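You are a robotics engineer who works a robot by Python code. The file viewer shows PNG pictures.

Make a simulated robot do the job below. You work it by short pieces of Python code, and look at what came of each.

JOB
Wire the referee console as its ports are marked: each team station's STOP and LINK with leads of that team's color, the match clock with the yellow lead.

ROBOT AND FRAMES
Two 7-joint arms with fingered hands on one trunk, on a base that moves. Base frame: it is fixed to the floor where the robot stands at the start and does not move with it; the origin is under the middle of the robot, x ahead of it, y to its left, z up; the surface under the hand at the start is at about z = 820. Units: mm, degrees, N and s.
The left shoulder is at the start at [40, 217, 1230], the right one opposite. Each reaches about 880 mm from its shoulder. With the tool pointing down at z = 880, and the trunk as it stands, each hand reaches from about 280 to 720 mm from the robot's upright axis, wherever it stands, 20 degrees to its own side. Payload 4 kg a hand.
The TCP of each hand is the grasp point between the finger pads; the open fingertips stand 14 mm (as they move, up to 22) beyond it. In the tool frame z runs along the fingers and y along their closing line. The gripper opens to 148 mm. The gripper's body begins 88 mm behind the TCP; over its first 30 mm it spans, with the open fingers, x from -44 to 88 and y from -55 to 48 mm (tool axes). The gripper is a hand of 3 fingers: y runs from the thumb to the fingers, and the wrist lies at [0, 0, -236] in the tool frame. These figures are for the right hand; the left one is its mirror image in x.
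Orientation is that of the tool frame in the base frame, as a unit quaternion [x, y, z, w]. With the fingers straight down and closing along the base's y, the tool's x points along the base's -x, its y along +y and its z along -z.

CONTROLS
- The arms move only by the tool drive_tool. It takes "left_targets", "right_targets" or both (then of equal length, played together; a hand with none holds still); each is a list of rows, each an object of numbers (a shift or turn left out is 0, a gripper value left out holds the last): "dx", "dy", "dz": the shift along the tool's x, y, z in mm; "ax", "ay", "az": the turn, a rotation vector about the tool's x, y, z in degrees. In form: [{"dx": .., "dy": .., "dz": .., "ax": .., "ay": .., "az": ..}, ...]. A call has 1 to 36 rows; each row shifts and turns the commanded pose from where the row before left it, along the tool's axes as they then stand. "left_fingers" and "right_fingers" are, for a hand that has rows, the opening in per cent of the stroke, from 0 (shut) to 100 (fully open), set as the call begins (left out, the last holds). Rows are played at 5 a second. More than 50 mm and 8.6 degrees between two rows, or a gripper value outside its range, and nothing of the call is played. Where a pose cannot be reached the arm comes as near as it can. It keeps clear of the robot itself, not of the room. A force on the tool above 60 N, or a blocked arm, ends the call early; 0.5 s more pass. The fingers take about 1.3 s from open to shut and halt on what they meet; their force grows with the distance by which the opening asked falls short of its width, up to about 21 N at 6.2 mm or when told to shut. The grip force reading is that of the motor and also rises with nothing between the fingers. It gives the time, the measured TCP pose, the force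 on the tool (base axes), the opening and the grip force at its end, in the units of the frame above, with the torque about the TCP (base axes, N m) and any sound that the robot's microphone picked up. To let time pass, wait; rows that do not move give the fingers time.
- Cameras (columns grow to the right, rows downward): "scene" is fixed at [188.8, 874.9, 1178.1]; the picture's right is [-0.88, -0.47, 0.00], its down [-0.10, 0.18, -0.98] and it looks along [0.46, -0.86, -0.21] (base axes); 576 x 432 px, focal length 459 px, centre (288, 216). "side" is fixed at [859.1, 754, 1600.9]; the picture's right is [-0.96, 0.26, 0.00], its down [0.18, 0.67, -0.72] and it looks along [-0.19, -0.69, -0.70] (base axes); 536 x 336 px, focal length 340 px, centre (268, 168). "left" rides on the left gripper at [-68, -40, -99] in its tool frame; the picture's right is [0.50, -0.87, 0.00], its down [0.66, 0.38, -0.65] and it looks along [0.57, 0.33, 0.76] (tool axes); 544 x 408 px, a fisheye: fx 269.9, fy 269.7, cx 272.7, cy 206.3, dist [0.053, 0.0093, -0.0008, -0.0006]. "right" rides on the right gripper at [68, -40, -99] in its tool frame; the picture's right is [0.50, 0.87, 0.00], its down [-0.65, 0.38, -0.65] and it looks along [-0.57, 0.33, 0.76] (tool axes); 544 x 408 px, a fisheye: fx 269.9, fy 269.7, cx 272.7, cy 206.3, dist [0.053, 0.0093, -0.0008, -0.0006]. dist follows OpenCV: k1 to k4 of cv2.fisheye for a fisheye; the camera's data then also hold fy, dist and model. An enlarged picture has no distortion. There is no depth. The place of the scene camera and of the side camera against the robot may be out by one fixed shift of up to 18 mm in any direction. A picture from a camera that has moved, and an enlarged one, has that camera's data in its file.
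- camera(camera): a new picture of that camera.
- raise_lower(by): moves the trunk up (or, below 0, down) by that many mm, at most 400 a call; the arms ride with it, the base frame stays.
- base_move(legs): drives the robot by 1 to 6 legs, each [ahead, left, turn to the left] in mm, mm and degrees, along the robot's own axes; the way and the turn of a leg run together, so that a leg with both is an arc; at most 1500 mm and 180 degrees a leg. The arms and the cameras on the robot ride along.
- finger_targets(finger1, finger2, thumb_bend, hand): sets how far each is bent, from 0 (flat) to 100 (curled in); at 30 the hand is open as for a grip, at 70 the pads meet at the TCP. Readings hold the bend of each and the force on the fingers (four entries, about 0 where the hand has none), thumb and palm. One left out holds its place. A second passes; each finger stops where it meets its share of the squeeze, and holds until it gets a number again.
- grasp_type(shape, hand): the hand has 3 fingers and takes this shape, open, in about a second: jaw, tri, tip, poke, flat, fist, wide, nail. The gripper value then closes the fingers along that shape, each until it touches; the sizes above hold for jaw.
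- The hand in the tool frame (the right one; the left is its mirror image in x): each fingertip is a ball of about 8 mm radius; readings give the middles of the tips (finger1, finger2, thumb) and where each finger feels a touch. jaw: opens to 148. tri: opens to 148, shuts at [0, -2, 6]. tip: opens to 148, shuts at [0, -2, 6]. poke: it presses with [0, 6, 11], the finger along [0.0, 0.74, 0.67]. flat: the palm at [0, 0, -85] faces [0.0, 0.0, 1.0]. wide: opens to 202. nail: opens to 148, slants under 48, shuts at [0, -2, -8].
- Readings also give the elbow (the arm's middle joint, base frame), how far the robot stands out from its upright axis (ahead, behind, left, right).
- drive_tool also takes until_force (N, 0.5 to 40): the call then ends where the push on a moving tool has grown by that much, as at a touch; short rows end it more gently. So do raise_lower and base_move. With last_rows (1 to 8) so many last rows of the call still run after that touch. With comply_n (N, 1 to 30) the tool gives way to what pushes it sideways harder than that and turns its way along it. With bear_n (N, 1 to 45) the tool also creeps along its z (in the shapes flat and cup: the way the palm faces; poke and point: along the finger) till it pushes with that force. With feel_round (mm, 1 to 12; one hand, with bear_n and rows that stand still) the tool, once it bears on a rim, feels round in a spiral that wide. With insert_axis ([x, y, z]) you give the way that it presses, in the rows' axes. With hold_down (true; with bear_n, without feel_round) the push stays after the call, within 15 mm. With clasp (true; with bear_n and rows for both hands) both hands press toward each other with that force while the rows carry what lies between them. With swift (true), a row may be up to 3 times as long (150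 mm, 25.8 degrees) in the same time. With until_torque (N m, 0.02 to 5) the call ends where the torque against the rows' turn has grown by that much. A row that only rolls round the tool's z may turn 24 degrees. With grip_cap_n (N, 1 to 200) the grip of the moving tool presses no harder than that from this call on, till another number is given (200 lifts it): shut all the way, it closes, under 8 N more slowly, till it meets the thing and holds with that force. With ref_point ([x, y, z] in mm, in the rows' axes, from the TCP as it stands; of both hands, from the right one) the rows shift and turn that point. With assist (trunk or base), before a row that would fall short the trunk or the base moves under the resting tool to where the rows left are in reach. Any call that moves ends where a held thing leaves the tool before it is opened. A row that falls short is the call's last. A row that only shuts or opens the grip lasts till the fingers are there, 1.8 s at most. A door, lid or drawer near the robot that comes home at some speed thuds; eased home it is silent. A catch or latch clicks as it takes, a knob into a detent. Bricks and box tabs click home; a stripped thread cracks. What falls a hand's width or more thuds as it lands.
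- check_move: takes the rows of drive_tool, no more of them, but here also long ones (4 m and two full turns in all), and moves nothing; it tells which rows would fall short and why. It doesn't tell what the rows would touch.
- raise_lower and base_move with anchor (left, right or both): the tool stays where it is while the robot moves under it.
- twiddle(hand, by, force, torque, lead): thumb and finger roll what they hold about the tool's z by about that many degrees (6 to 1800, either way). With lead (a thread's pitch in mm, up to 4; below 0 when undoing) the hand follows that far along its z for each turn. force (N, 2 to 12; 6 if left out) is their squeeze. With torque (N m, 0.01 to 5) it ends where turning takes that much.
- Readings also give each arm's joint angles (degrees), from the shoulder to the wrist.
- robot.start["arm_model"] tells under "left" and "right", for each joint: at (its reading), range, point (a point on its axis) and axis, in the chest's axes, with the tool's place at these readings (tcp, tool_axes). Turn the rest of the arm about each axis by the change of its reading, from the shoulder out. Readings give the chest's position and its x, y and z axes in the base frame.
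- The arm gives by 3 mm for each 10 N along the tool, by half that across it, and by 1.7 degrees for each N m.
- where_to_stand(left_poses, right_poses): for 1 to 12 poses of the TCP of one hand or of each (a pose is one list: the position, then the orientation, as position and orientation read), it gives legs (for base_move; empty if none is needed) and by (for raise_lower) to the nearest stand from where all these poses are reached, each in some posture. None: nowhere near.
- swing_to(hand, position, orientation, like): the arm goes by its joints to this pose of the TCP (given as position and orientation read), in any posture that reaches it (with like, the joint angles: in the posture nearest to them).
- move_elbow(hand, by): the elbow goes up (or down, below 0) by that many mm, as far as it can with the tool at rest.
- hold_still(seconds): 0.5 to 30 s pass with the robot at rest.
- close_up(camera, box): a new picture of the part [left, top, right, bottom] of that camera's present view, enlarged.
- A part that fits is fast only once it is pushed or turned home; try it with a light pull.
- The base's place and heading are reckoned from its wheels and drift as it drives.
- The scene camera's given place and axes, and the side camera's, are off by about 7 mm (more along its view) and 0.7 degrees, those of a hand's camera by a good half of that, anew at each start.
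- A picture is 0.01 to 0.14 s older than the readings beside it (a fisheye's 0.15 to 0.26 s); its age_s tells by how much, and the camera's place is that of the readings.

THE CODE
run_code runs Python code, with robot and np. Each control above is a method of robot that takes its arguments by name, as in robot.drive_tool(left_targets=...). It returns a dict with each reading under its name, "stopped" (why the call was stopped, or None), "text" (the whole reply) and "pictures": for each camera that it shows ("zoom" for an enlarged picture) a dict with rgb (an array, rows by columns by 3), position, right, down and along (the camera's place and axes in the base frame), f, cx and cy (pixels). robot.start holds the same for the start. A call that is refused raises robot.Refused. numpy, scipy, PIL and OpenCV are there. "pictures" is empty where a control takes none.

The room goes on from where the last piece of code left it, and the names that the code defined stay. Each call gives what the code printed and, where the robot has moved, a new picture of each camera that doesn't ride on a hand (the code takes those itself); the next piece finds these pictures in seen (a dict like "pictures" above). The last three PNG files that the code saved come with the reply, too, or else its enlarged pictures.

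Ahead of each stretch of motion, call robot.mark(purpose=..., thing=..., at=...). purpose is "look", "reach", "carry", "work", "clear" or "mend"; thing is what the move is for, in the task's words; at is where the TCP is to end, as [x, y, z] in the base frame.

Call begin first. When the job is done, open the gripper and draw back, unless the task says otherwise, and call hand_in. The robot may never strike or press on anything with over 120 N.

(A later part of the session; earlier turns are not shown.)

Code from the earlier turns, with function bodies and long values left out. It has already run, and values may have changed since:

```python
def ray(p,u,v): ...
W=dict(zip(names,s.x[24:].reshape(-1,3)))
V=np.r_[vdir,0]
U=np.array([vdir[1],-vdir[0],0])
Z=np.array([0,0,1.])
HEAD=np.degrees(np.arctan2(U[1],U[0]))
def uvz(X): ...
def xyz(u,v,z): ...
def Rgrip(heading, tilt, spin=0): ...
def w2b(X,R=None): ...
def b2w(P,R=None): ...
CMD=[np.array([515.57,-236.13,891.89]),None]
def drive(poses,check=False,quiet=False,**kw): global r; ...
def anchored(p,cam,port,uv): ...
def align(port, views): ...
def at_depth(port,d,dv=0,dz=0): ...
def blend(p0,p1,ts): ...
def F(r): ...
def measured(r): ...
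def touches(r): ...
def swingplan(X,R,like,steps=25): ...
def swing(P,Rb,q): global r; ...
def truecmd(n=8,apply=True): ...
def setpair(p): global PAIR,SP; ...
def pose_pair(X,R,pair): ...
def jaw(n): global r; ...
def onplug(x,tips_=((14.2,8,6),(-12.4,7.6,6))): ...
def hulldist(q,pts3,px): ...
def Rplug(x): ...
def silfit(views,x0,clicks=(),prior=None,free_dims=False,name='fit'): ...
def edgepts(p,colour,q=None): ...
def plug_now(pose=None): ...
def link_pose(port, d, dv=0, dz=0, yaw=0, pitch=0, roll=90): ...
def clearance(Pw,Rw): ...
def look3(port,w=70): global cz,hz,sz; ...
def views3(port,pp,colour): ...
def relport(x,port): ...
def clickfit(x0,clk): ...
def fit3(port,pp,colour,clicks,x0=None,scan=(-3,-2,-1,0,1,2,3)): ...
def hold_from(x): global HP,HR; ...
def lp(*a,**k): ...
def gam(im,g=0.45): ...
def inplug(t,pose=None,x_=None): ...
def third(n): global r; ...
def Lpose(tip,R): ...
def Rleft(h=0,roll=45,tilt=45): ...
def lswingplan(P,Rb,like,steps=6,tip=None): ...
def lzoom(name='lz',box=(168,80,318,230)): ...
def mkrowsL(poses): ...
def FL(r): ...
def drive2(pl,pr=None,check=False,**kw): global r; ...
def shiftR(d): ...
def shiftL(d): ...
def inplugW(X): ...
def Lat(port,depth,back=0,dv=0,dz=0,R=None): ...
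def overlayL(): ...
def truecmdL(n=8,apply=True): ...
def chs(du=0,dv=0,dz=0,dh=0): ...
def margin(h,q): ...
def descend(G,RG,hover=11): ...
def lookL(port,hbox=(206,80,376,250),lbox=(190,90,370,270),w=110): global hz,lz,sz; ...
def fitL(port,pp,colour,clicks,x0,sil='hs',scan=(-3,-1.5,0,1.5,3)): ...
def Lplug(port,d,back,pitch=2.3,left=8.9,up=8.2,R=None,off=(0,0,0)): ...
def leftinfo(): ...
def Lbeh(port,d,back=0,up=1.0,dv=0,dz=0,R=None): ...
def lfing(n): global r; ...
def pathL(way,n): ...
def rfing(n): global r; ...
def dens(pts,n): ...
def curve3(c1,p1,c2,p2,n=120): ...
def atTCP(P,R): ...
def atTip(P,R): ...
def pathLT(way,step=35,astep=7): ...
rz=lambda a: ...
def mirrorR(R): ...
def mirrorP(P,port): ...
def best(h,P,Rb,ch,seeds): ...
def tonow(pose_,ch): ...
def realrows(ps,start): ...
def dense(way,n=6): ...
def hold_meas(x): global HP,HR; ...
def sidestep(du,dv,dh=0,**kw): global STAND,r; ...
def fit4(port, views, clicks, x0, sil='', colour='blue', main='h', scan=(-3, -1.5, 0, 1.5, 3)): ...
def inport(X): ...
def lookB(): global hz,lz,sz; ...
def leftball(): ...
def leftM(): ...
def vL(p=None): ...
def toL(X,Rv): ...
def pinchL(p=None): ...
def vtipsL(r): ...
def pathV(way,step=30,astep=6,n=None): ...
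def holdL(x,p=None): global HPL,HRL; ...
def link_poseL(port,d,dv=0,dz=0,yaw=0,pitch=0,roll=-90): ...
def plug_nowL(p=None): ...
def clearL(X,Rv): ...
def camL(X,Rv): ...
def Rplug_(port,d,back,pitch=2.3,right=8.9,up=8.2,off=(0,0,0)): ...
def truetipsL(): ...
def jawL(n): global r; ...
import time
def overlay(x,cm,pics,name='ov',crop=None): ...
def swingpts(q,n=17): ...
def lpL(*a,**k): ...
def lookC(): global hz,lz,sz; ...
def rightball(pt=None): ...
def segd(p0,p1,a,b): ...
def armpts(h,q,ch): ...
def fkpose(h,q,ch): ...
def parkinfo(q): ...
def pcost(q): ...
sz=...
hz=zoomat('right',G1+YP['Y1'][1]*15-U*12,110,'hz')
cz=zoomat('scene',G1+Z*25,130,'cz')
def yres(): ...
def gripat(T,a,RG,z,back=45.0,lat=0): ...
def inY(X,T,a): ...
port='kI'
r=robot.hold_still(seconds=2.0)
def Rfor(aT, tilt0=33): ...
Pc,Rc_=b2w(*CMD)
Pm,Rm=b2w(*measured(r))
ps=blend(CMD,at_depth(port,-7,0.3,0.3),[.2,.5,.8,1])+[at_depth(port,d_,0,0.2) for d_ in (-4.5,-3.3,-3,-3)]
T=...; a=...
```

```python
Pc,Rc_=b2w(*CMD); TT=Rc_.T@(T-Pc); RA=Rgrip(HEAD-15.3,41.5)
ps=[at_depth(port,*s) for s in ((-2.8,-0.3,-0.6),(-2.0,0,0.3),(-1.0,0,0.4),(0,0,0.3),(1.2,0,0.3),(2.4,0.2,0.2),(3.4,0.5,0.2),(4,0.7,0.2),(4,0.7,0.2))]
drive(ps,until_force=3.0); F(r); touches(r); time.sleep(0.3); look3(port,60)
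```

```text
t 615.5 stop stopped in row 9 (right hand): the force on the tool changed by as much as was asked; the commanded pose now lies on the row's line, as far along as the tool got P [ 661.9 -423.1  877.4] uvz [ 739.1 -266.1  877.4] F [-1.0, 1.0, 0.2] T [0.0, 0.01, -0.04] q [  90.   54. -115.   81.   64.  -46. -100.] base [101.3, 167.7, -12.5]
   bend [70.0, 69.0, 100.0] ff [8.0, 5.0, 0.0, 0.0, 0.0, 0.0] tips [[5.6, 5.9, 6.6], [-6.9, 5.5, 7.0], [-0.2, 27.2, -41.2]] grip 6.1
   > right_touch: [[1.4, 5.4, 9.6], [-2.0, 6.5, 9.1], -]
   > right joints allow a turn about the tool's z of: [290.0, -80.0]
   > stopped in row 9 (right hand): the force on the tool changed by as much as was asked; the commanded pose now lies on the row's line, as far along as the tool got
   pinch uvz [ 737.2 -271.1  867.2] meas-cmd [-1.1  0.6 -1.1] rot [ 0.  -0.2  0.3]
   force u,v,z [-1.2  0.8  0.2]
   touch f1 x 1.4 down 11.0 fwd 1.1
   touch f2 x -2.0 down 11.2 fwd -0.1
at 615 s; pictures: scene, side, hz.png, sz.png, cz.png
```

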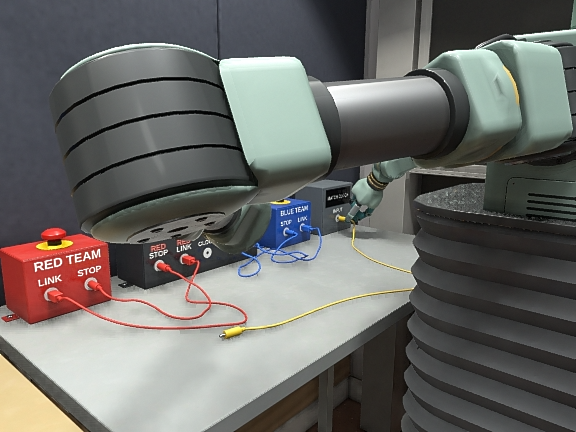

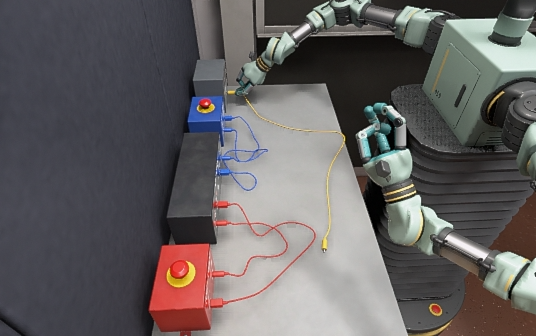

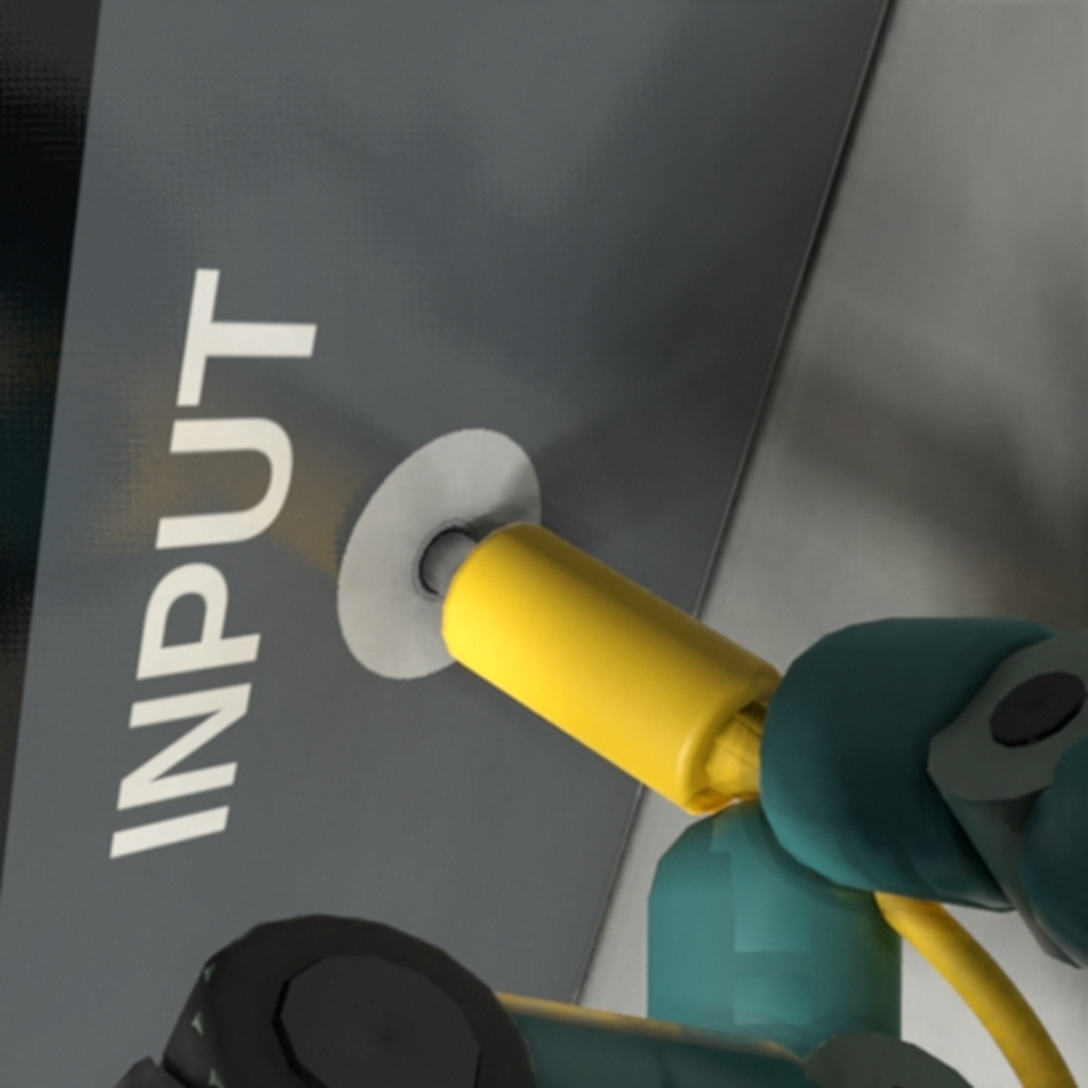

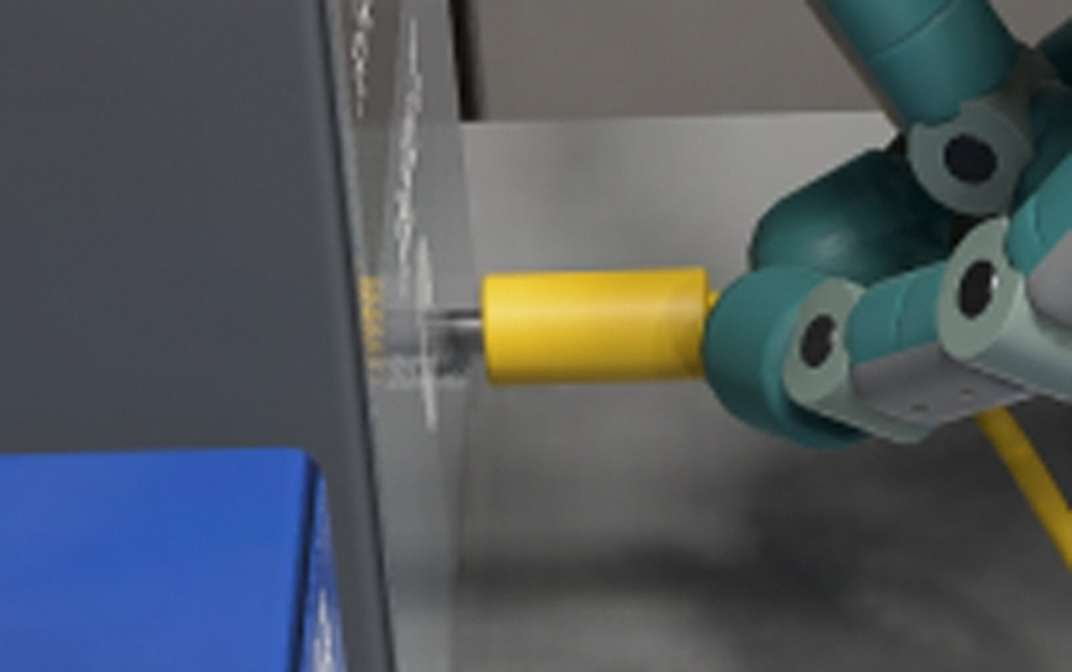

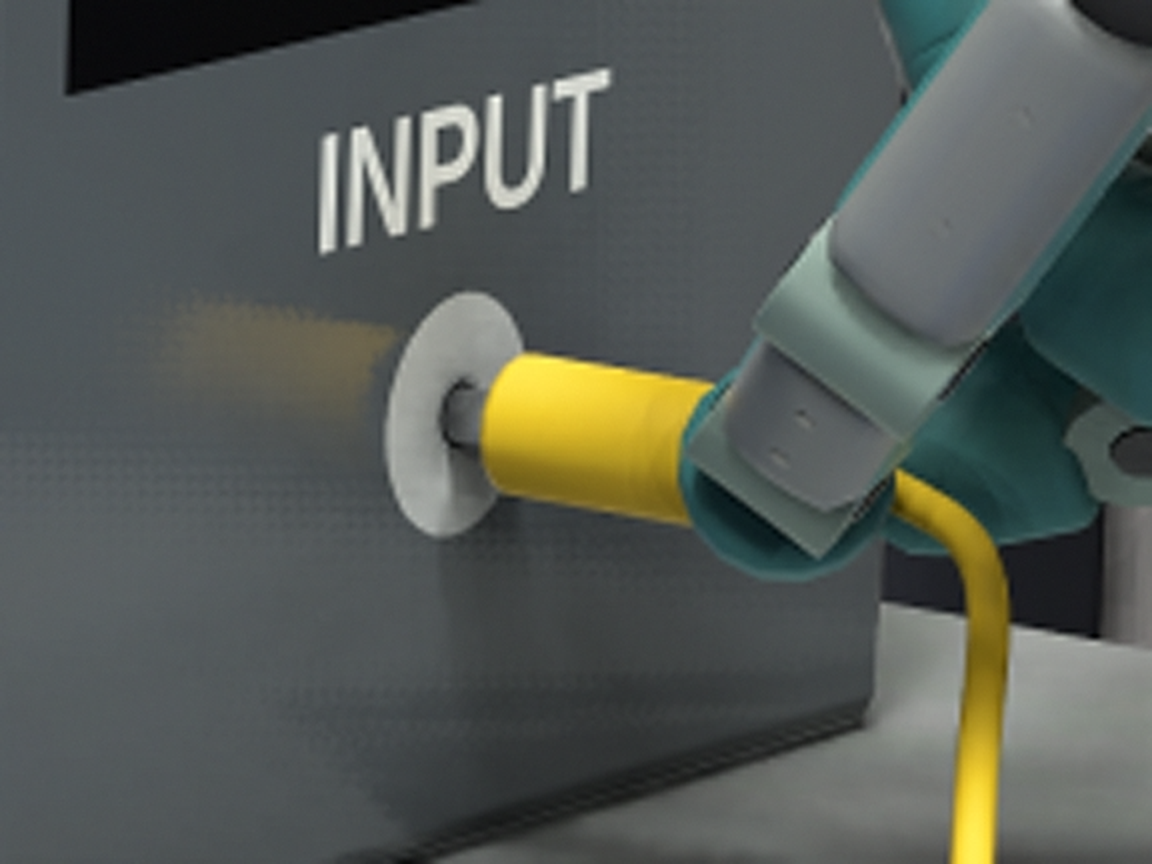

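```python
truecmd(); CP=np.array([-0.5,5.9,9.4])
Pc,Rc_=b2w(*CMD); C0=Pc+Rc_@CP; print(uvz(C0-W[port]))
def ypush(seq): return [w2b(C0+xyz(du,dv,dz)-Rgrip(HEAD+h,t_)@CP,Rgrip(HEAD+h,t_)) for du,dv,dz,h,t_ in seq]
drive(ypush([(0.6,0,0,-14,41.3),(1.4,0,0,-12,41),(2.4,0,0,-10,40.5),(3.6,0,0,-8,40),(4.8,0,0,-6.5,40),(5.6,0,0,-6,40),(5.6,0,0,-6,40),(5.6,0,0,-6,40)])); F(r); touches(r); time.sleep(0.3); look3(port,60)
```

```text
true cmd - CMD [-0.7 -0.4  0.9] sd 0.26
[-45.   -0.7   2.7]
t 617.1 stop None P [ 665.1 -426.3  879.3] uvz [ 743.  -268.5  879.3] F [-6.3, 1.6, 0.2] T [0.01, 0.04, -0.05] q [  91.   54. -116.   76.   76.  -38. -122.] base [101.3, 167.7, -12.5]
   bend [69.0, 68.0, 100.0] ff [10.1, 5.7, 0.0, 0.0, 0.0, 0.0] tips [[6.0, 7.9, 6.3], [-7.4, 7.8, 6.8], [-0.2, 27.2, -41.2]] grip 8.1
   > right_touch: [[1.9, 8.5, 10.1], [-2.7, 8.2, 10.6], -]
   > right joints allow a turn about the tool's z of: [300.0, -50.0]
   pinch uvz [ 740.3 -273.7  868.4] meas-cmd [-1.9 -1.1  0.2] rot [ 0.2  0.3 -0.4]
   force u,v,z [-5.5 -0.5  0.2]
   touch f1 x 1.9 down 13.1 fwd -1.2
   touch f2 x -2.7 down 13.4 fwd -0.6
at 617 s; pictures: scene, side, hz.png, sz.png, cz.png
```

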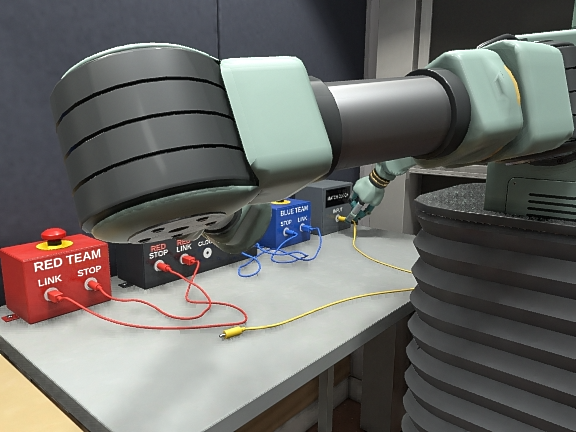

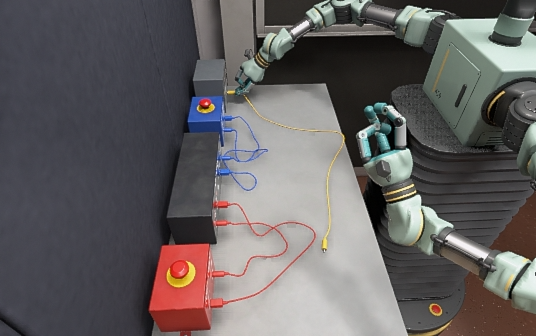

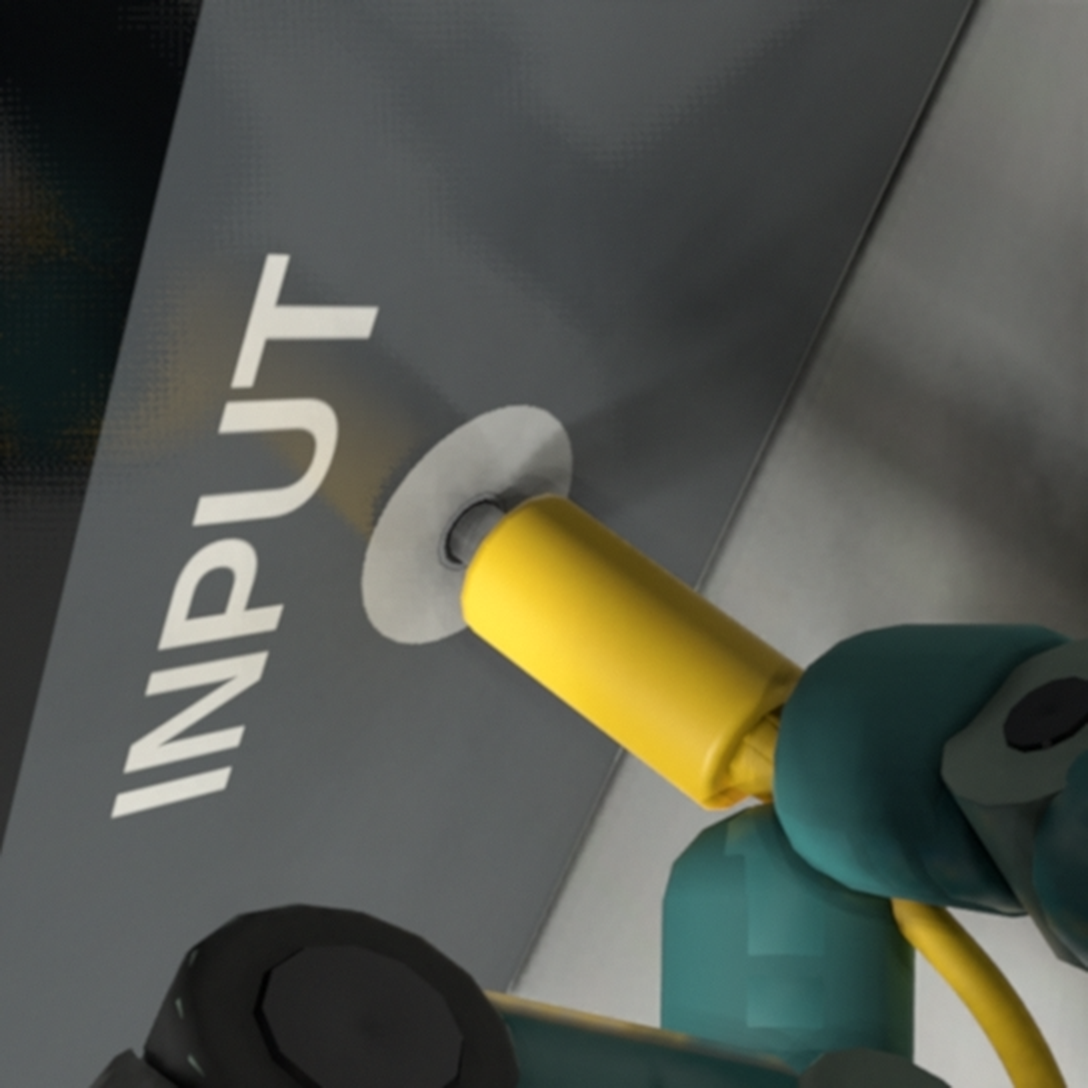

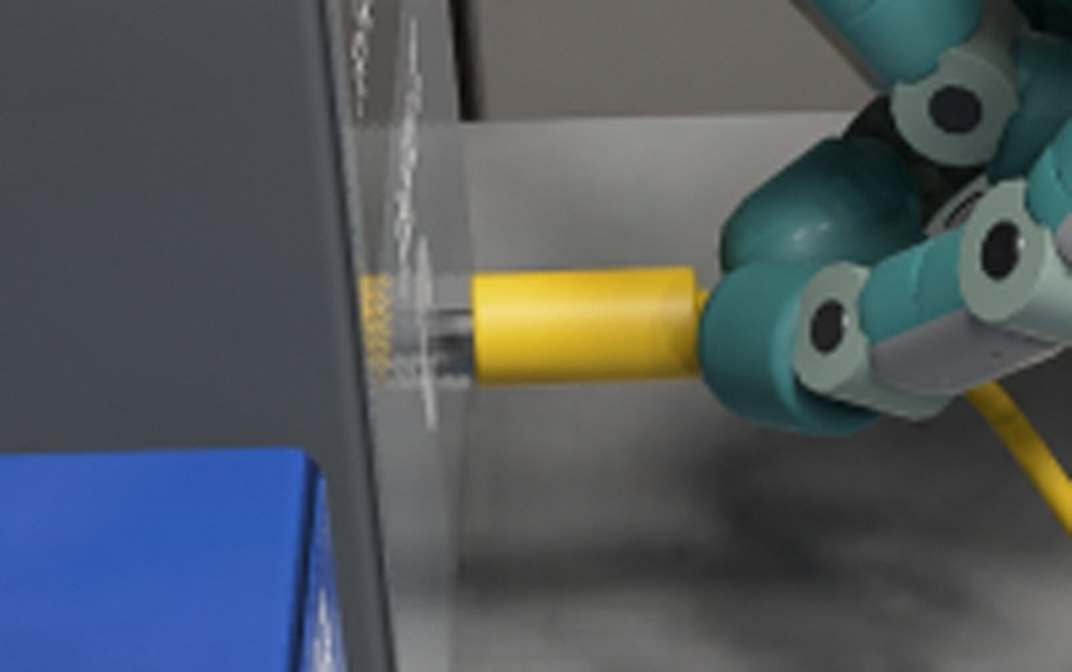

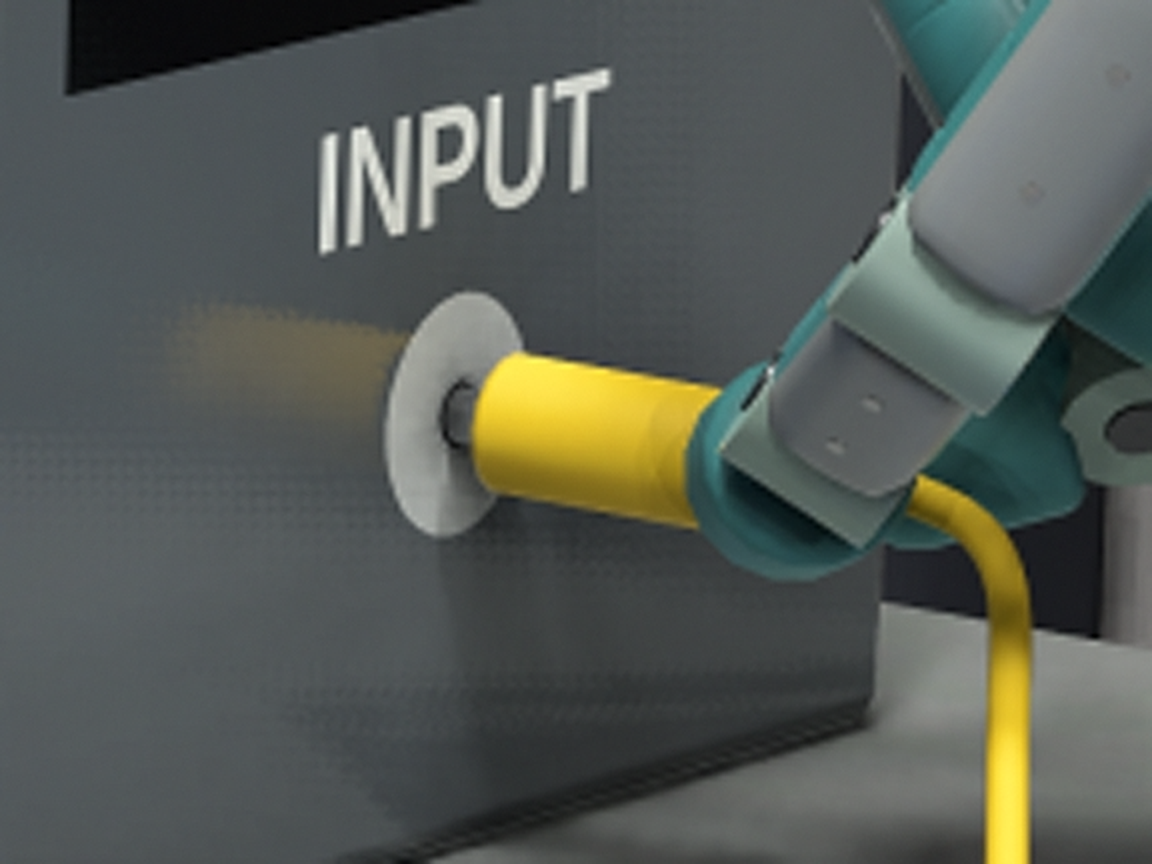

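```python
drive(ypush([(5.6+d_,0.04*d_,0.03*d_,-6+0.2*d_,40) for d_ in (1.4,3.2,5.0,6.8,8.2,9.0,9.0,9.0)])); F(r); touches(r); time.sleep(0.3); look3(port,60)
```

```text
t 618.8 stop None P [ 669.9 -427.7  878.5] uvz [ 748.  -268.8  878.5] F [-12.2, 3.0, 0.6] T [0.0, 0.22, -0.02] q [  91.   53. -116.   73.   80.  -37. -129.] base [101.2, 167.7, -12.5]
   bend [68.0, 67.0, 100.0] ff [11.0, 7.5, 0.0, 0.1, 0.0, 0.0] tips [[6.2, 11.0, 6.8], [-7.5, 12.2, 5.8], [-0.2, 27.2, -41.2]] grip 9.6
   > right_touch: [[2.1, 13.7, 10.2], [-1.7, 11.7, 10.6], -]
   > right joints allow a turn about the tool's z of: [300.0, -40.0]
   pinch uvz [ 745.4 -273.6  867.6] meas-cmd [-5.8 -0.3 -0.9] rot [-0.   0.5 -0.2]
   force u,v,z [-13.2  -0.1   0.3]
   touch f1 x 2.1 down 16.2 fwd -5.4
   touch f2 x -1.7 down 15.4 fwd -3.5
at 619 s; pictures: scene, side, hz.png, sz.png, cz.png
```

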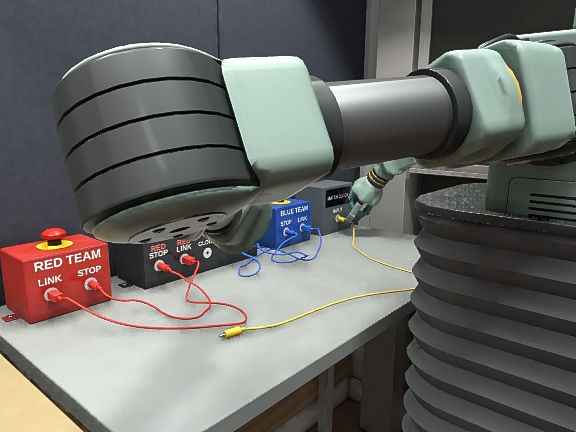

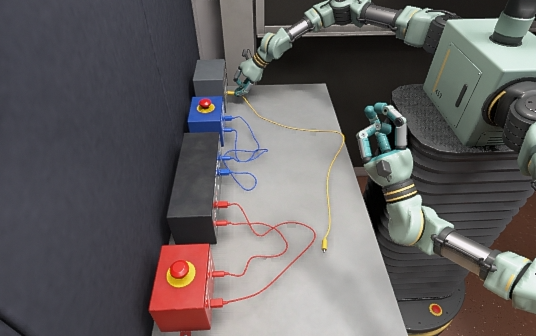

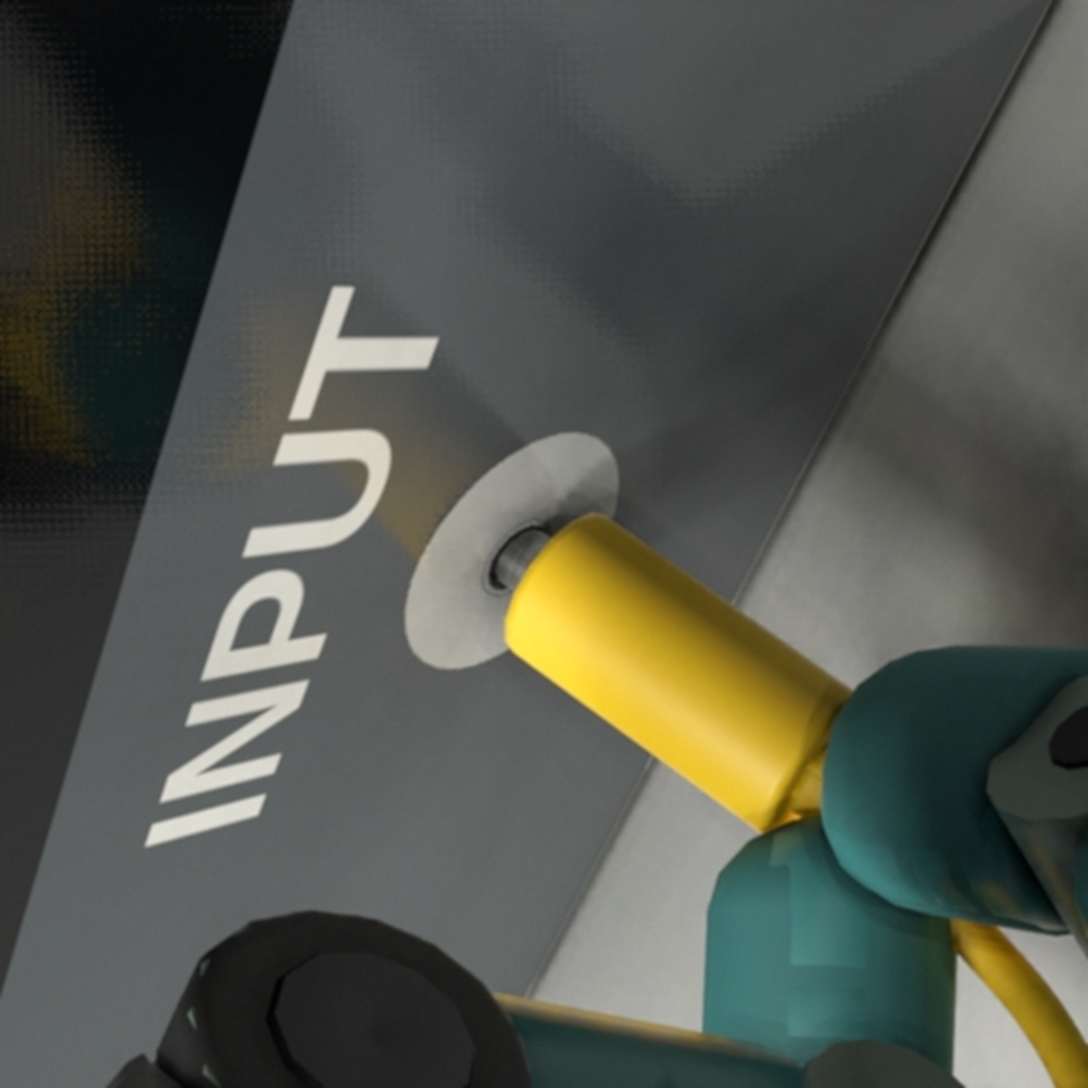

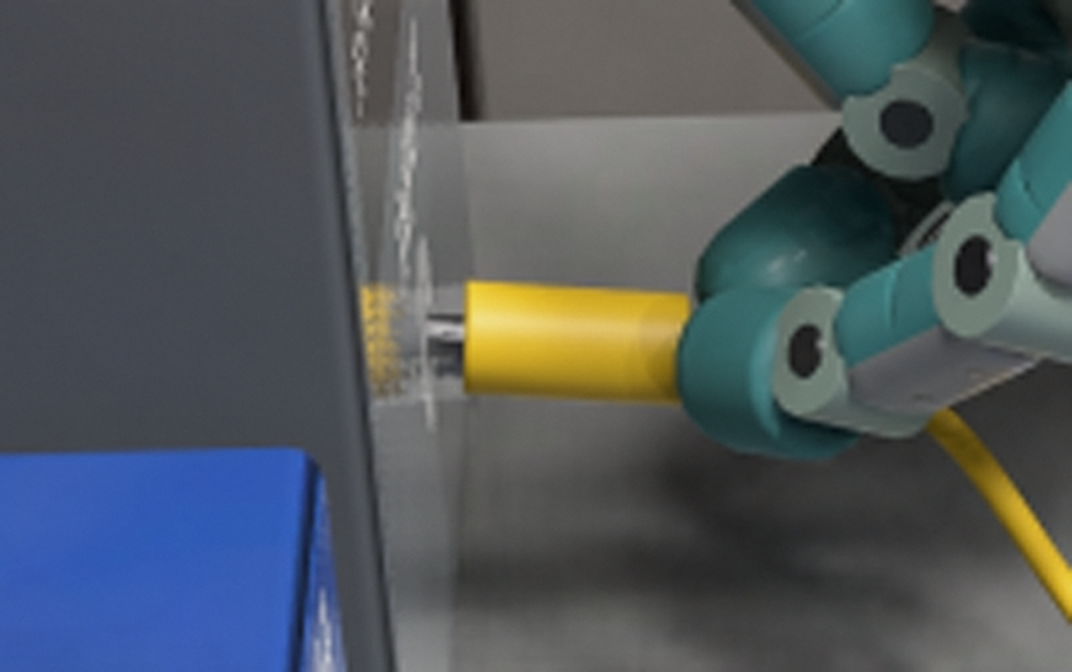

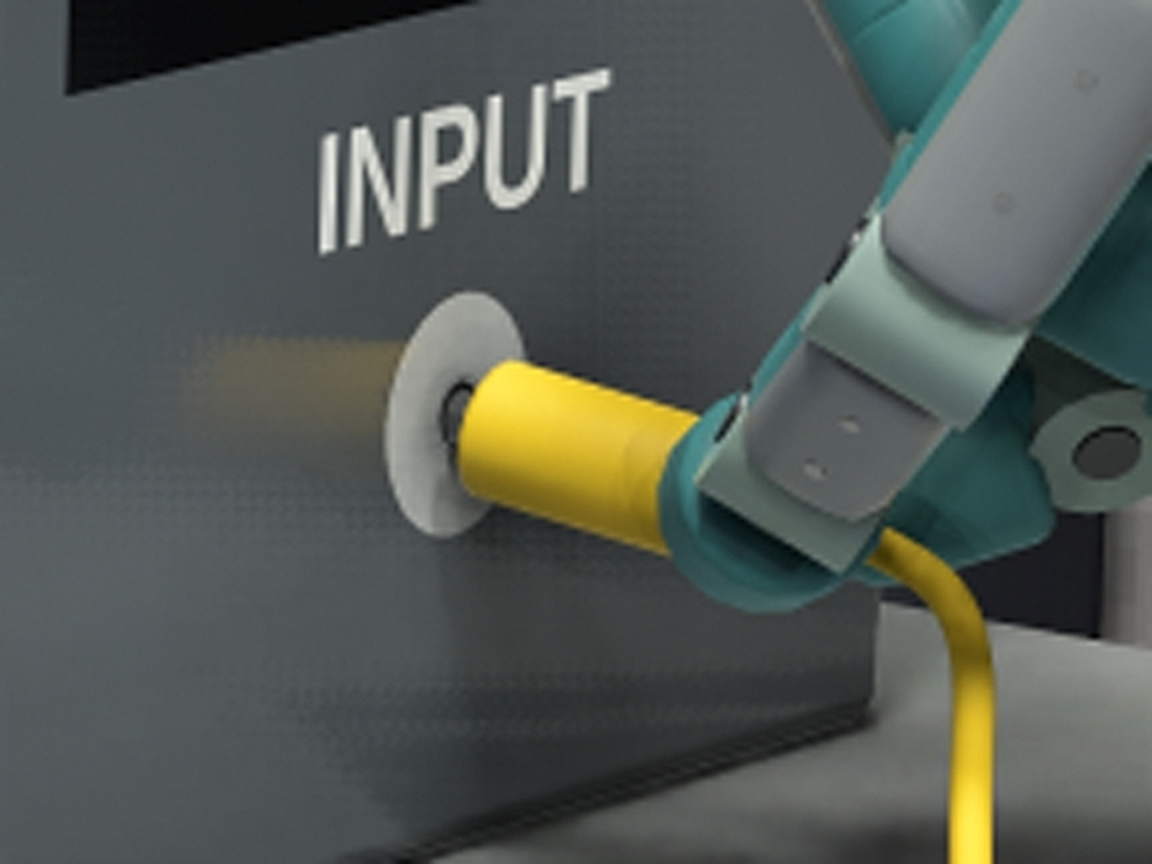

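```python
def yaxis(views):
    cs_=[anchored(p,c,port,pu) for p,c,pu,_,_ in views]; N=[]; b=[]
    for q,v in zip(cs_,views):
        o,d1=ray(q,*v[3]); n=np.cross(d1,ray(q,*v[4])[1]); n/=np.linalg.norm(n); N.append(n); b.append(n@o)
    N=np.array(N); b=np.array(b); out=[]
    for du in (-5,-42):
        s=np.linalg.lstsq(np.c_[N@V,N@Z],b-N@(W[port]+U*du),rcond=None)[0]; out.append(s)
    print('axis offset (v,z) at 5 mm',out[0].round(1),'at 42 mm',out[1].round(1)); return out
yaxis([(hz,'right',(520,557),(558,583),(806,760)),(sz,'side',(428,333),(466,337),(686,350)),(cz,'scene',(460,413),(495,428),(682,483))])
```

```text
right port residual [0.6 0.3 0.6]
   side port residual [ 0.4  0.4 -0.6]
   scene port residual [ 0.2  0.2 -0. ]
axis offset (v,z) at 5 mm [-0.1 -0.9] at 42 mm [-1.6 -5.4]
at 619 s; pictures: none, as the robot has not moved
```

```python
drive([shiftR(xyz(*d)) for d in ((-0.3,0.3,1.2),(-0.3,0.8,2.6),(0,1.2,3.8),(0.7,1.4,4.4),(1.5,1.4,4.6),(2.0,1.4,4.6),(2.0,1.4,4.6),(2.0,1.4,4.6))]); F(r); touches(r); time.sleep(0.3); look3(port,60)
```

```text
t 620.5 stop None P [ 674.3 -425.5  882.5] uvz [ 751.8 -265.7  882.5] F [-10.8, 2.3, 1.8] T [0.04, 0.17, -0.02] q [  91.   53. -116.   73.   81.  -37. -129.] base [101.4, 167.7, -12.5]
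   bend [68.0, 68.0, 100.0] ff [9.1, 5.1, 0.0, 0.1, 0.0, 0.0] tips [[6.2, 11.0, 6.8], [-6.6, 10.8, 7.2], [-0.2, 27.2, -41.2]] grip 7.9
   > right_touch: [[2.0, 14.2, 10.1], [-1.7, 13.3, 11.4], -]
   > right joints allow a turn about the tool's z of: [300.0, -40.0]
   > heard: snap
   pinch uvz [ 750.5 -271.4  872.5] meas-cmd [-2.5 -0.2 -0.6] rot [-0.1  0.5 -0.2]
   force u,v,z [-9.7 -0.4  0. ]
   touch f1 x 2.0 down 16.4 fwd -5.8
   touch f2 x -1.7 down 17.0 fwd -4.4
at 621 s; pictures: scene, side, hz.png, sz.png, cz.png
```

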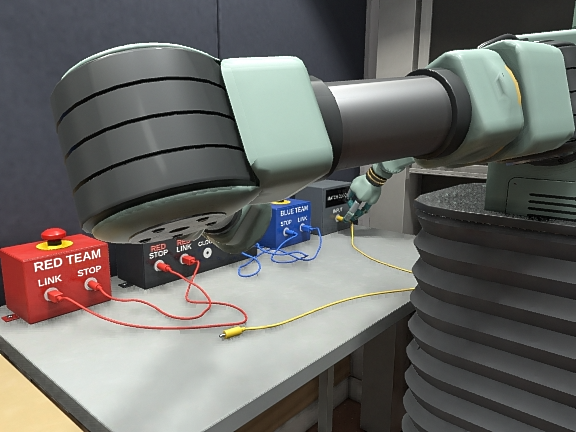

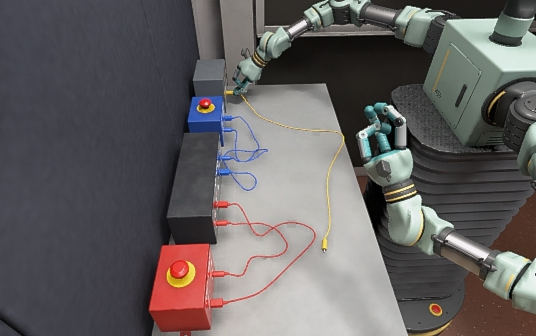

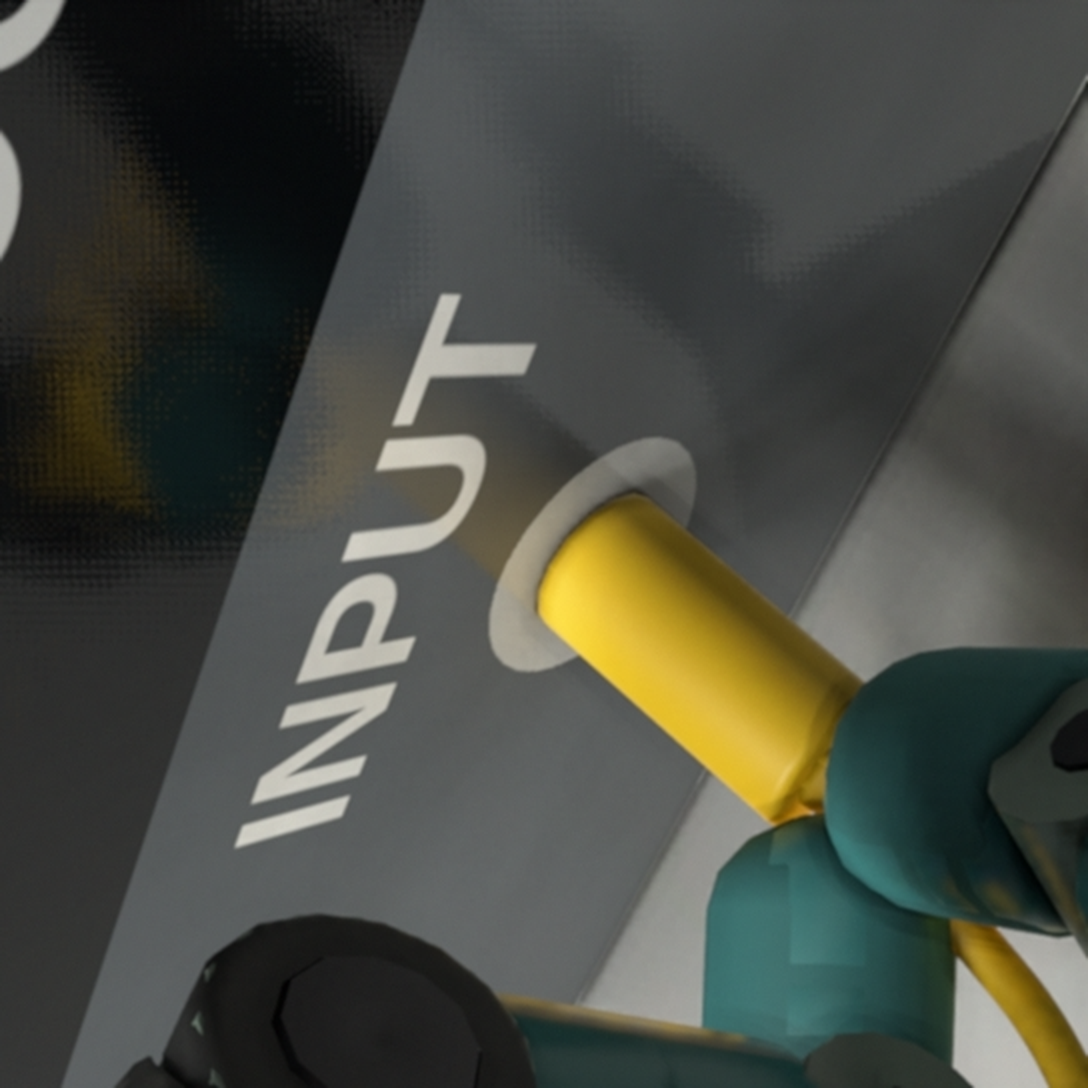

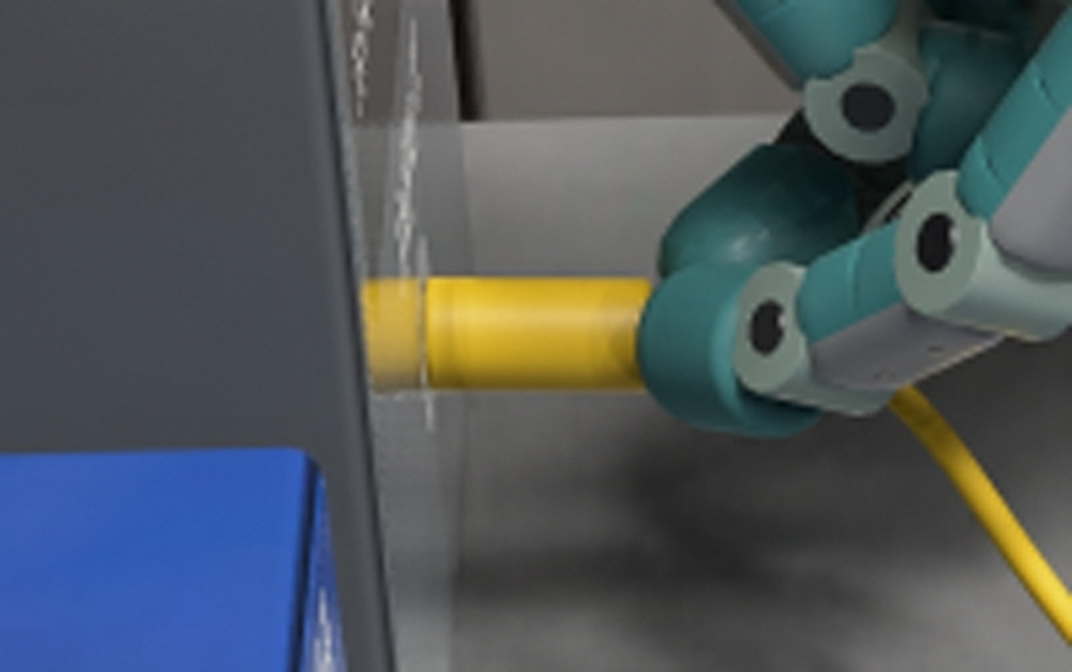

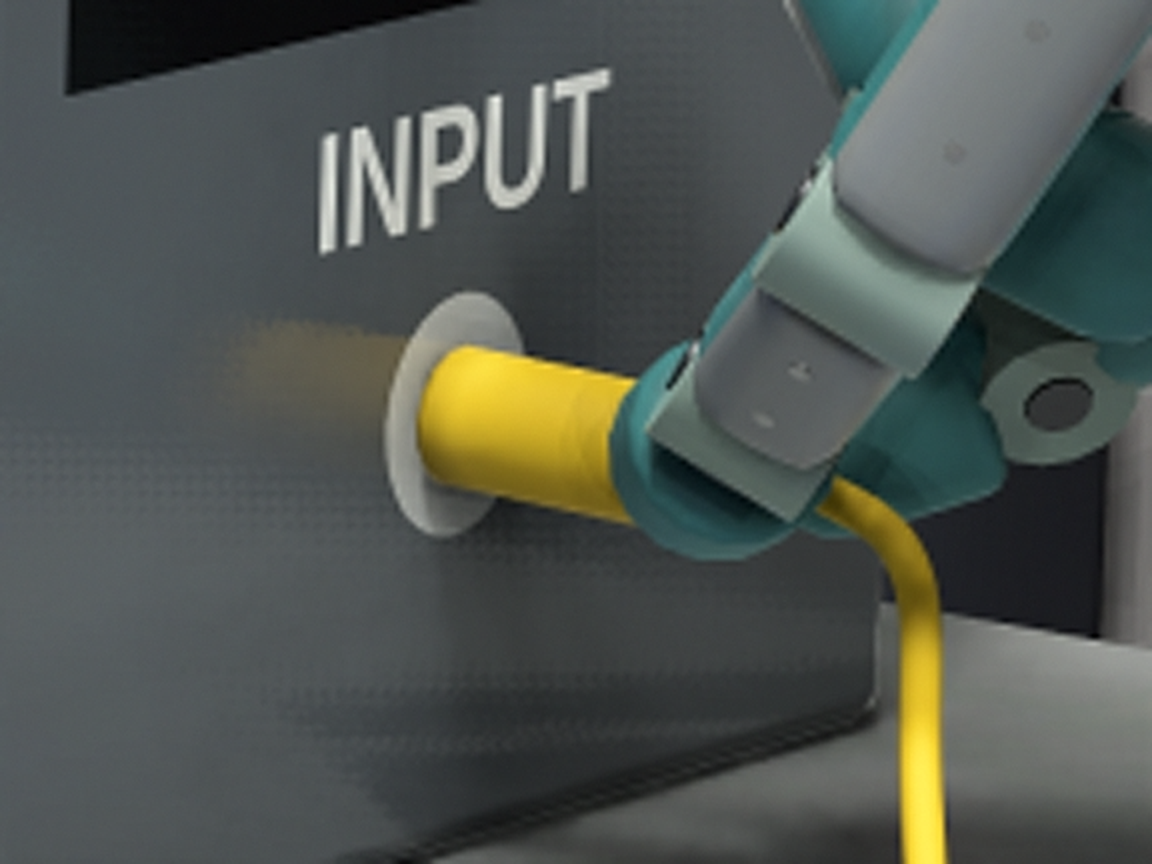

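```python
robot.mark(purpose='work',thing='light pull on the yellow plug in the match clock',at=list(map(float,shiftR(xyz(-12,-0.6,-4.3))[0])))
drive([shiftR(xyz(*d)) for d in ((-2.5,-0.1,-1.1),(-5.5,-0.3,-2.4),(-8.5,-0.5,-3.5),(-11,-0.6,-4.1),(-12,-0.6,-4.3),(-12,-0.6,-4.3),(-12,-0.6,-4.3))]); F(r); touches(r); time.sleep(0.3); look3(port,60)
```

```text
t 622.5 stop stopped in row 7 (right hand): the held thing left the tool; the commanded pose is now the measured one P [ 667.2 -421.9  879.3] uvz [ 744.  -263.7  879.3] F [-0.1, -0.2, 0.4] T [0.04, 0.02, -0.01] q [  91.   55. -116.   76.   76.  -37. -125.] base [101.3, 167.7, -12.5]
   bend [71.0, 70.0, 100.0] ff [0.0, 0.0, 0.0, 0.0, 0.0, 0.0] tips [[6.0, 1.7, 5.0], [-7.6, 3.3, 5.5], [0.2, 27.3, -41.5]] grip 0.1
   > right joints allow a turn about the tool's z of: [300.0, -50.0]
   > stopped in row 7 (right hand): the held thing left the tool; the commanded pose is now the measured one
   pinch uvz [ 741.4 -270.1  869.5] meas-cmd [0.5 1.  0.7] rot [-0.   0.  -0.2]
   force u,v,z [-0.4 -0.6 -0.4]
at 623 s; pictures: scene, side, hz.png, sz.png, cz.png
```

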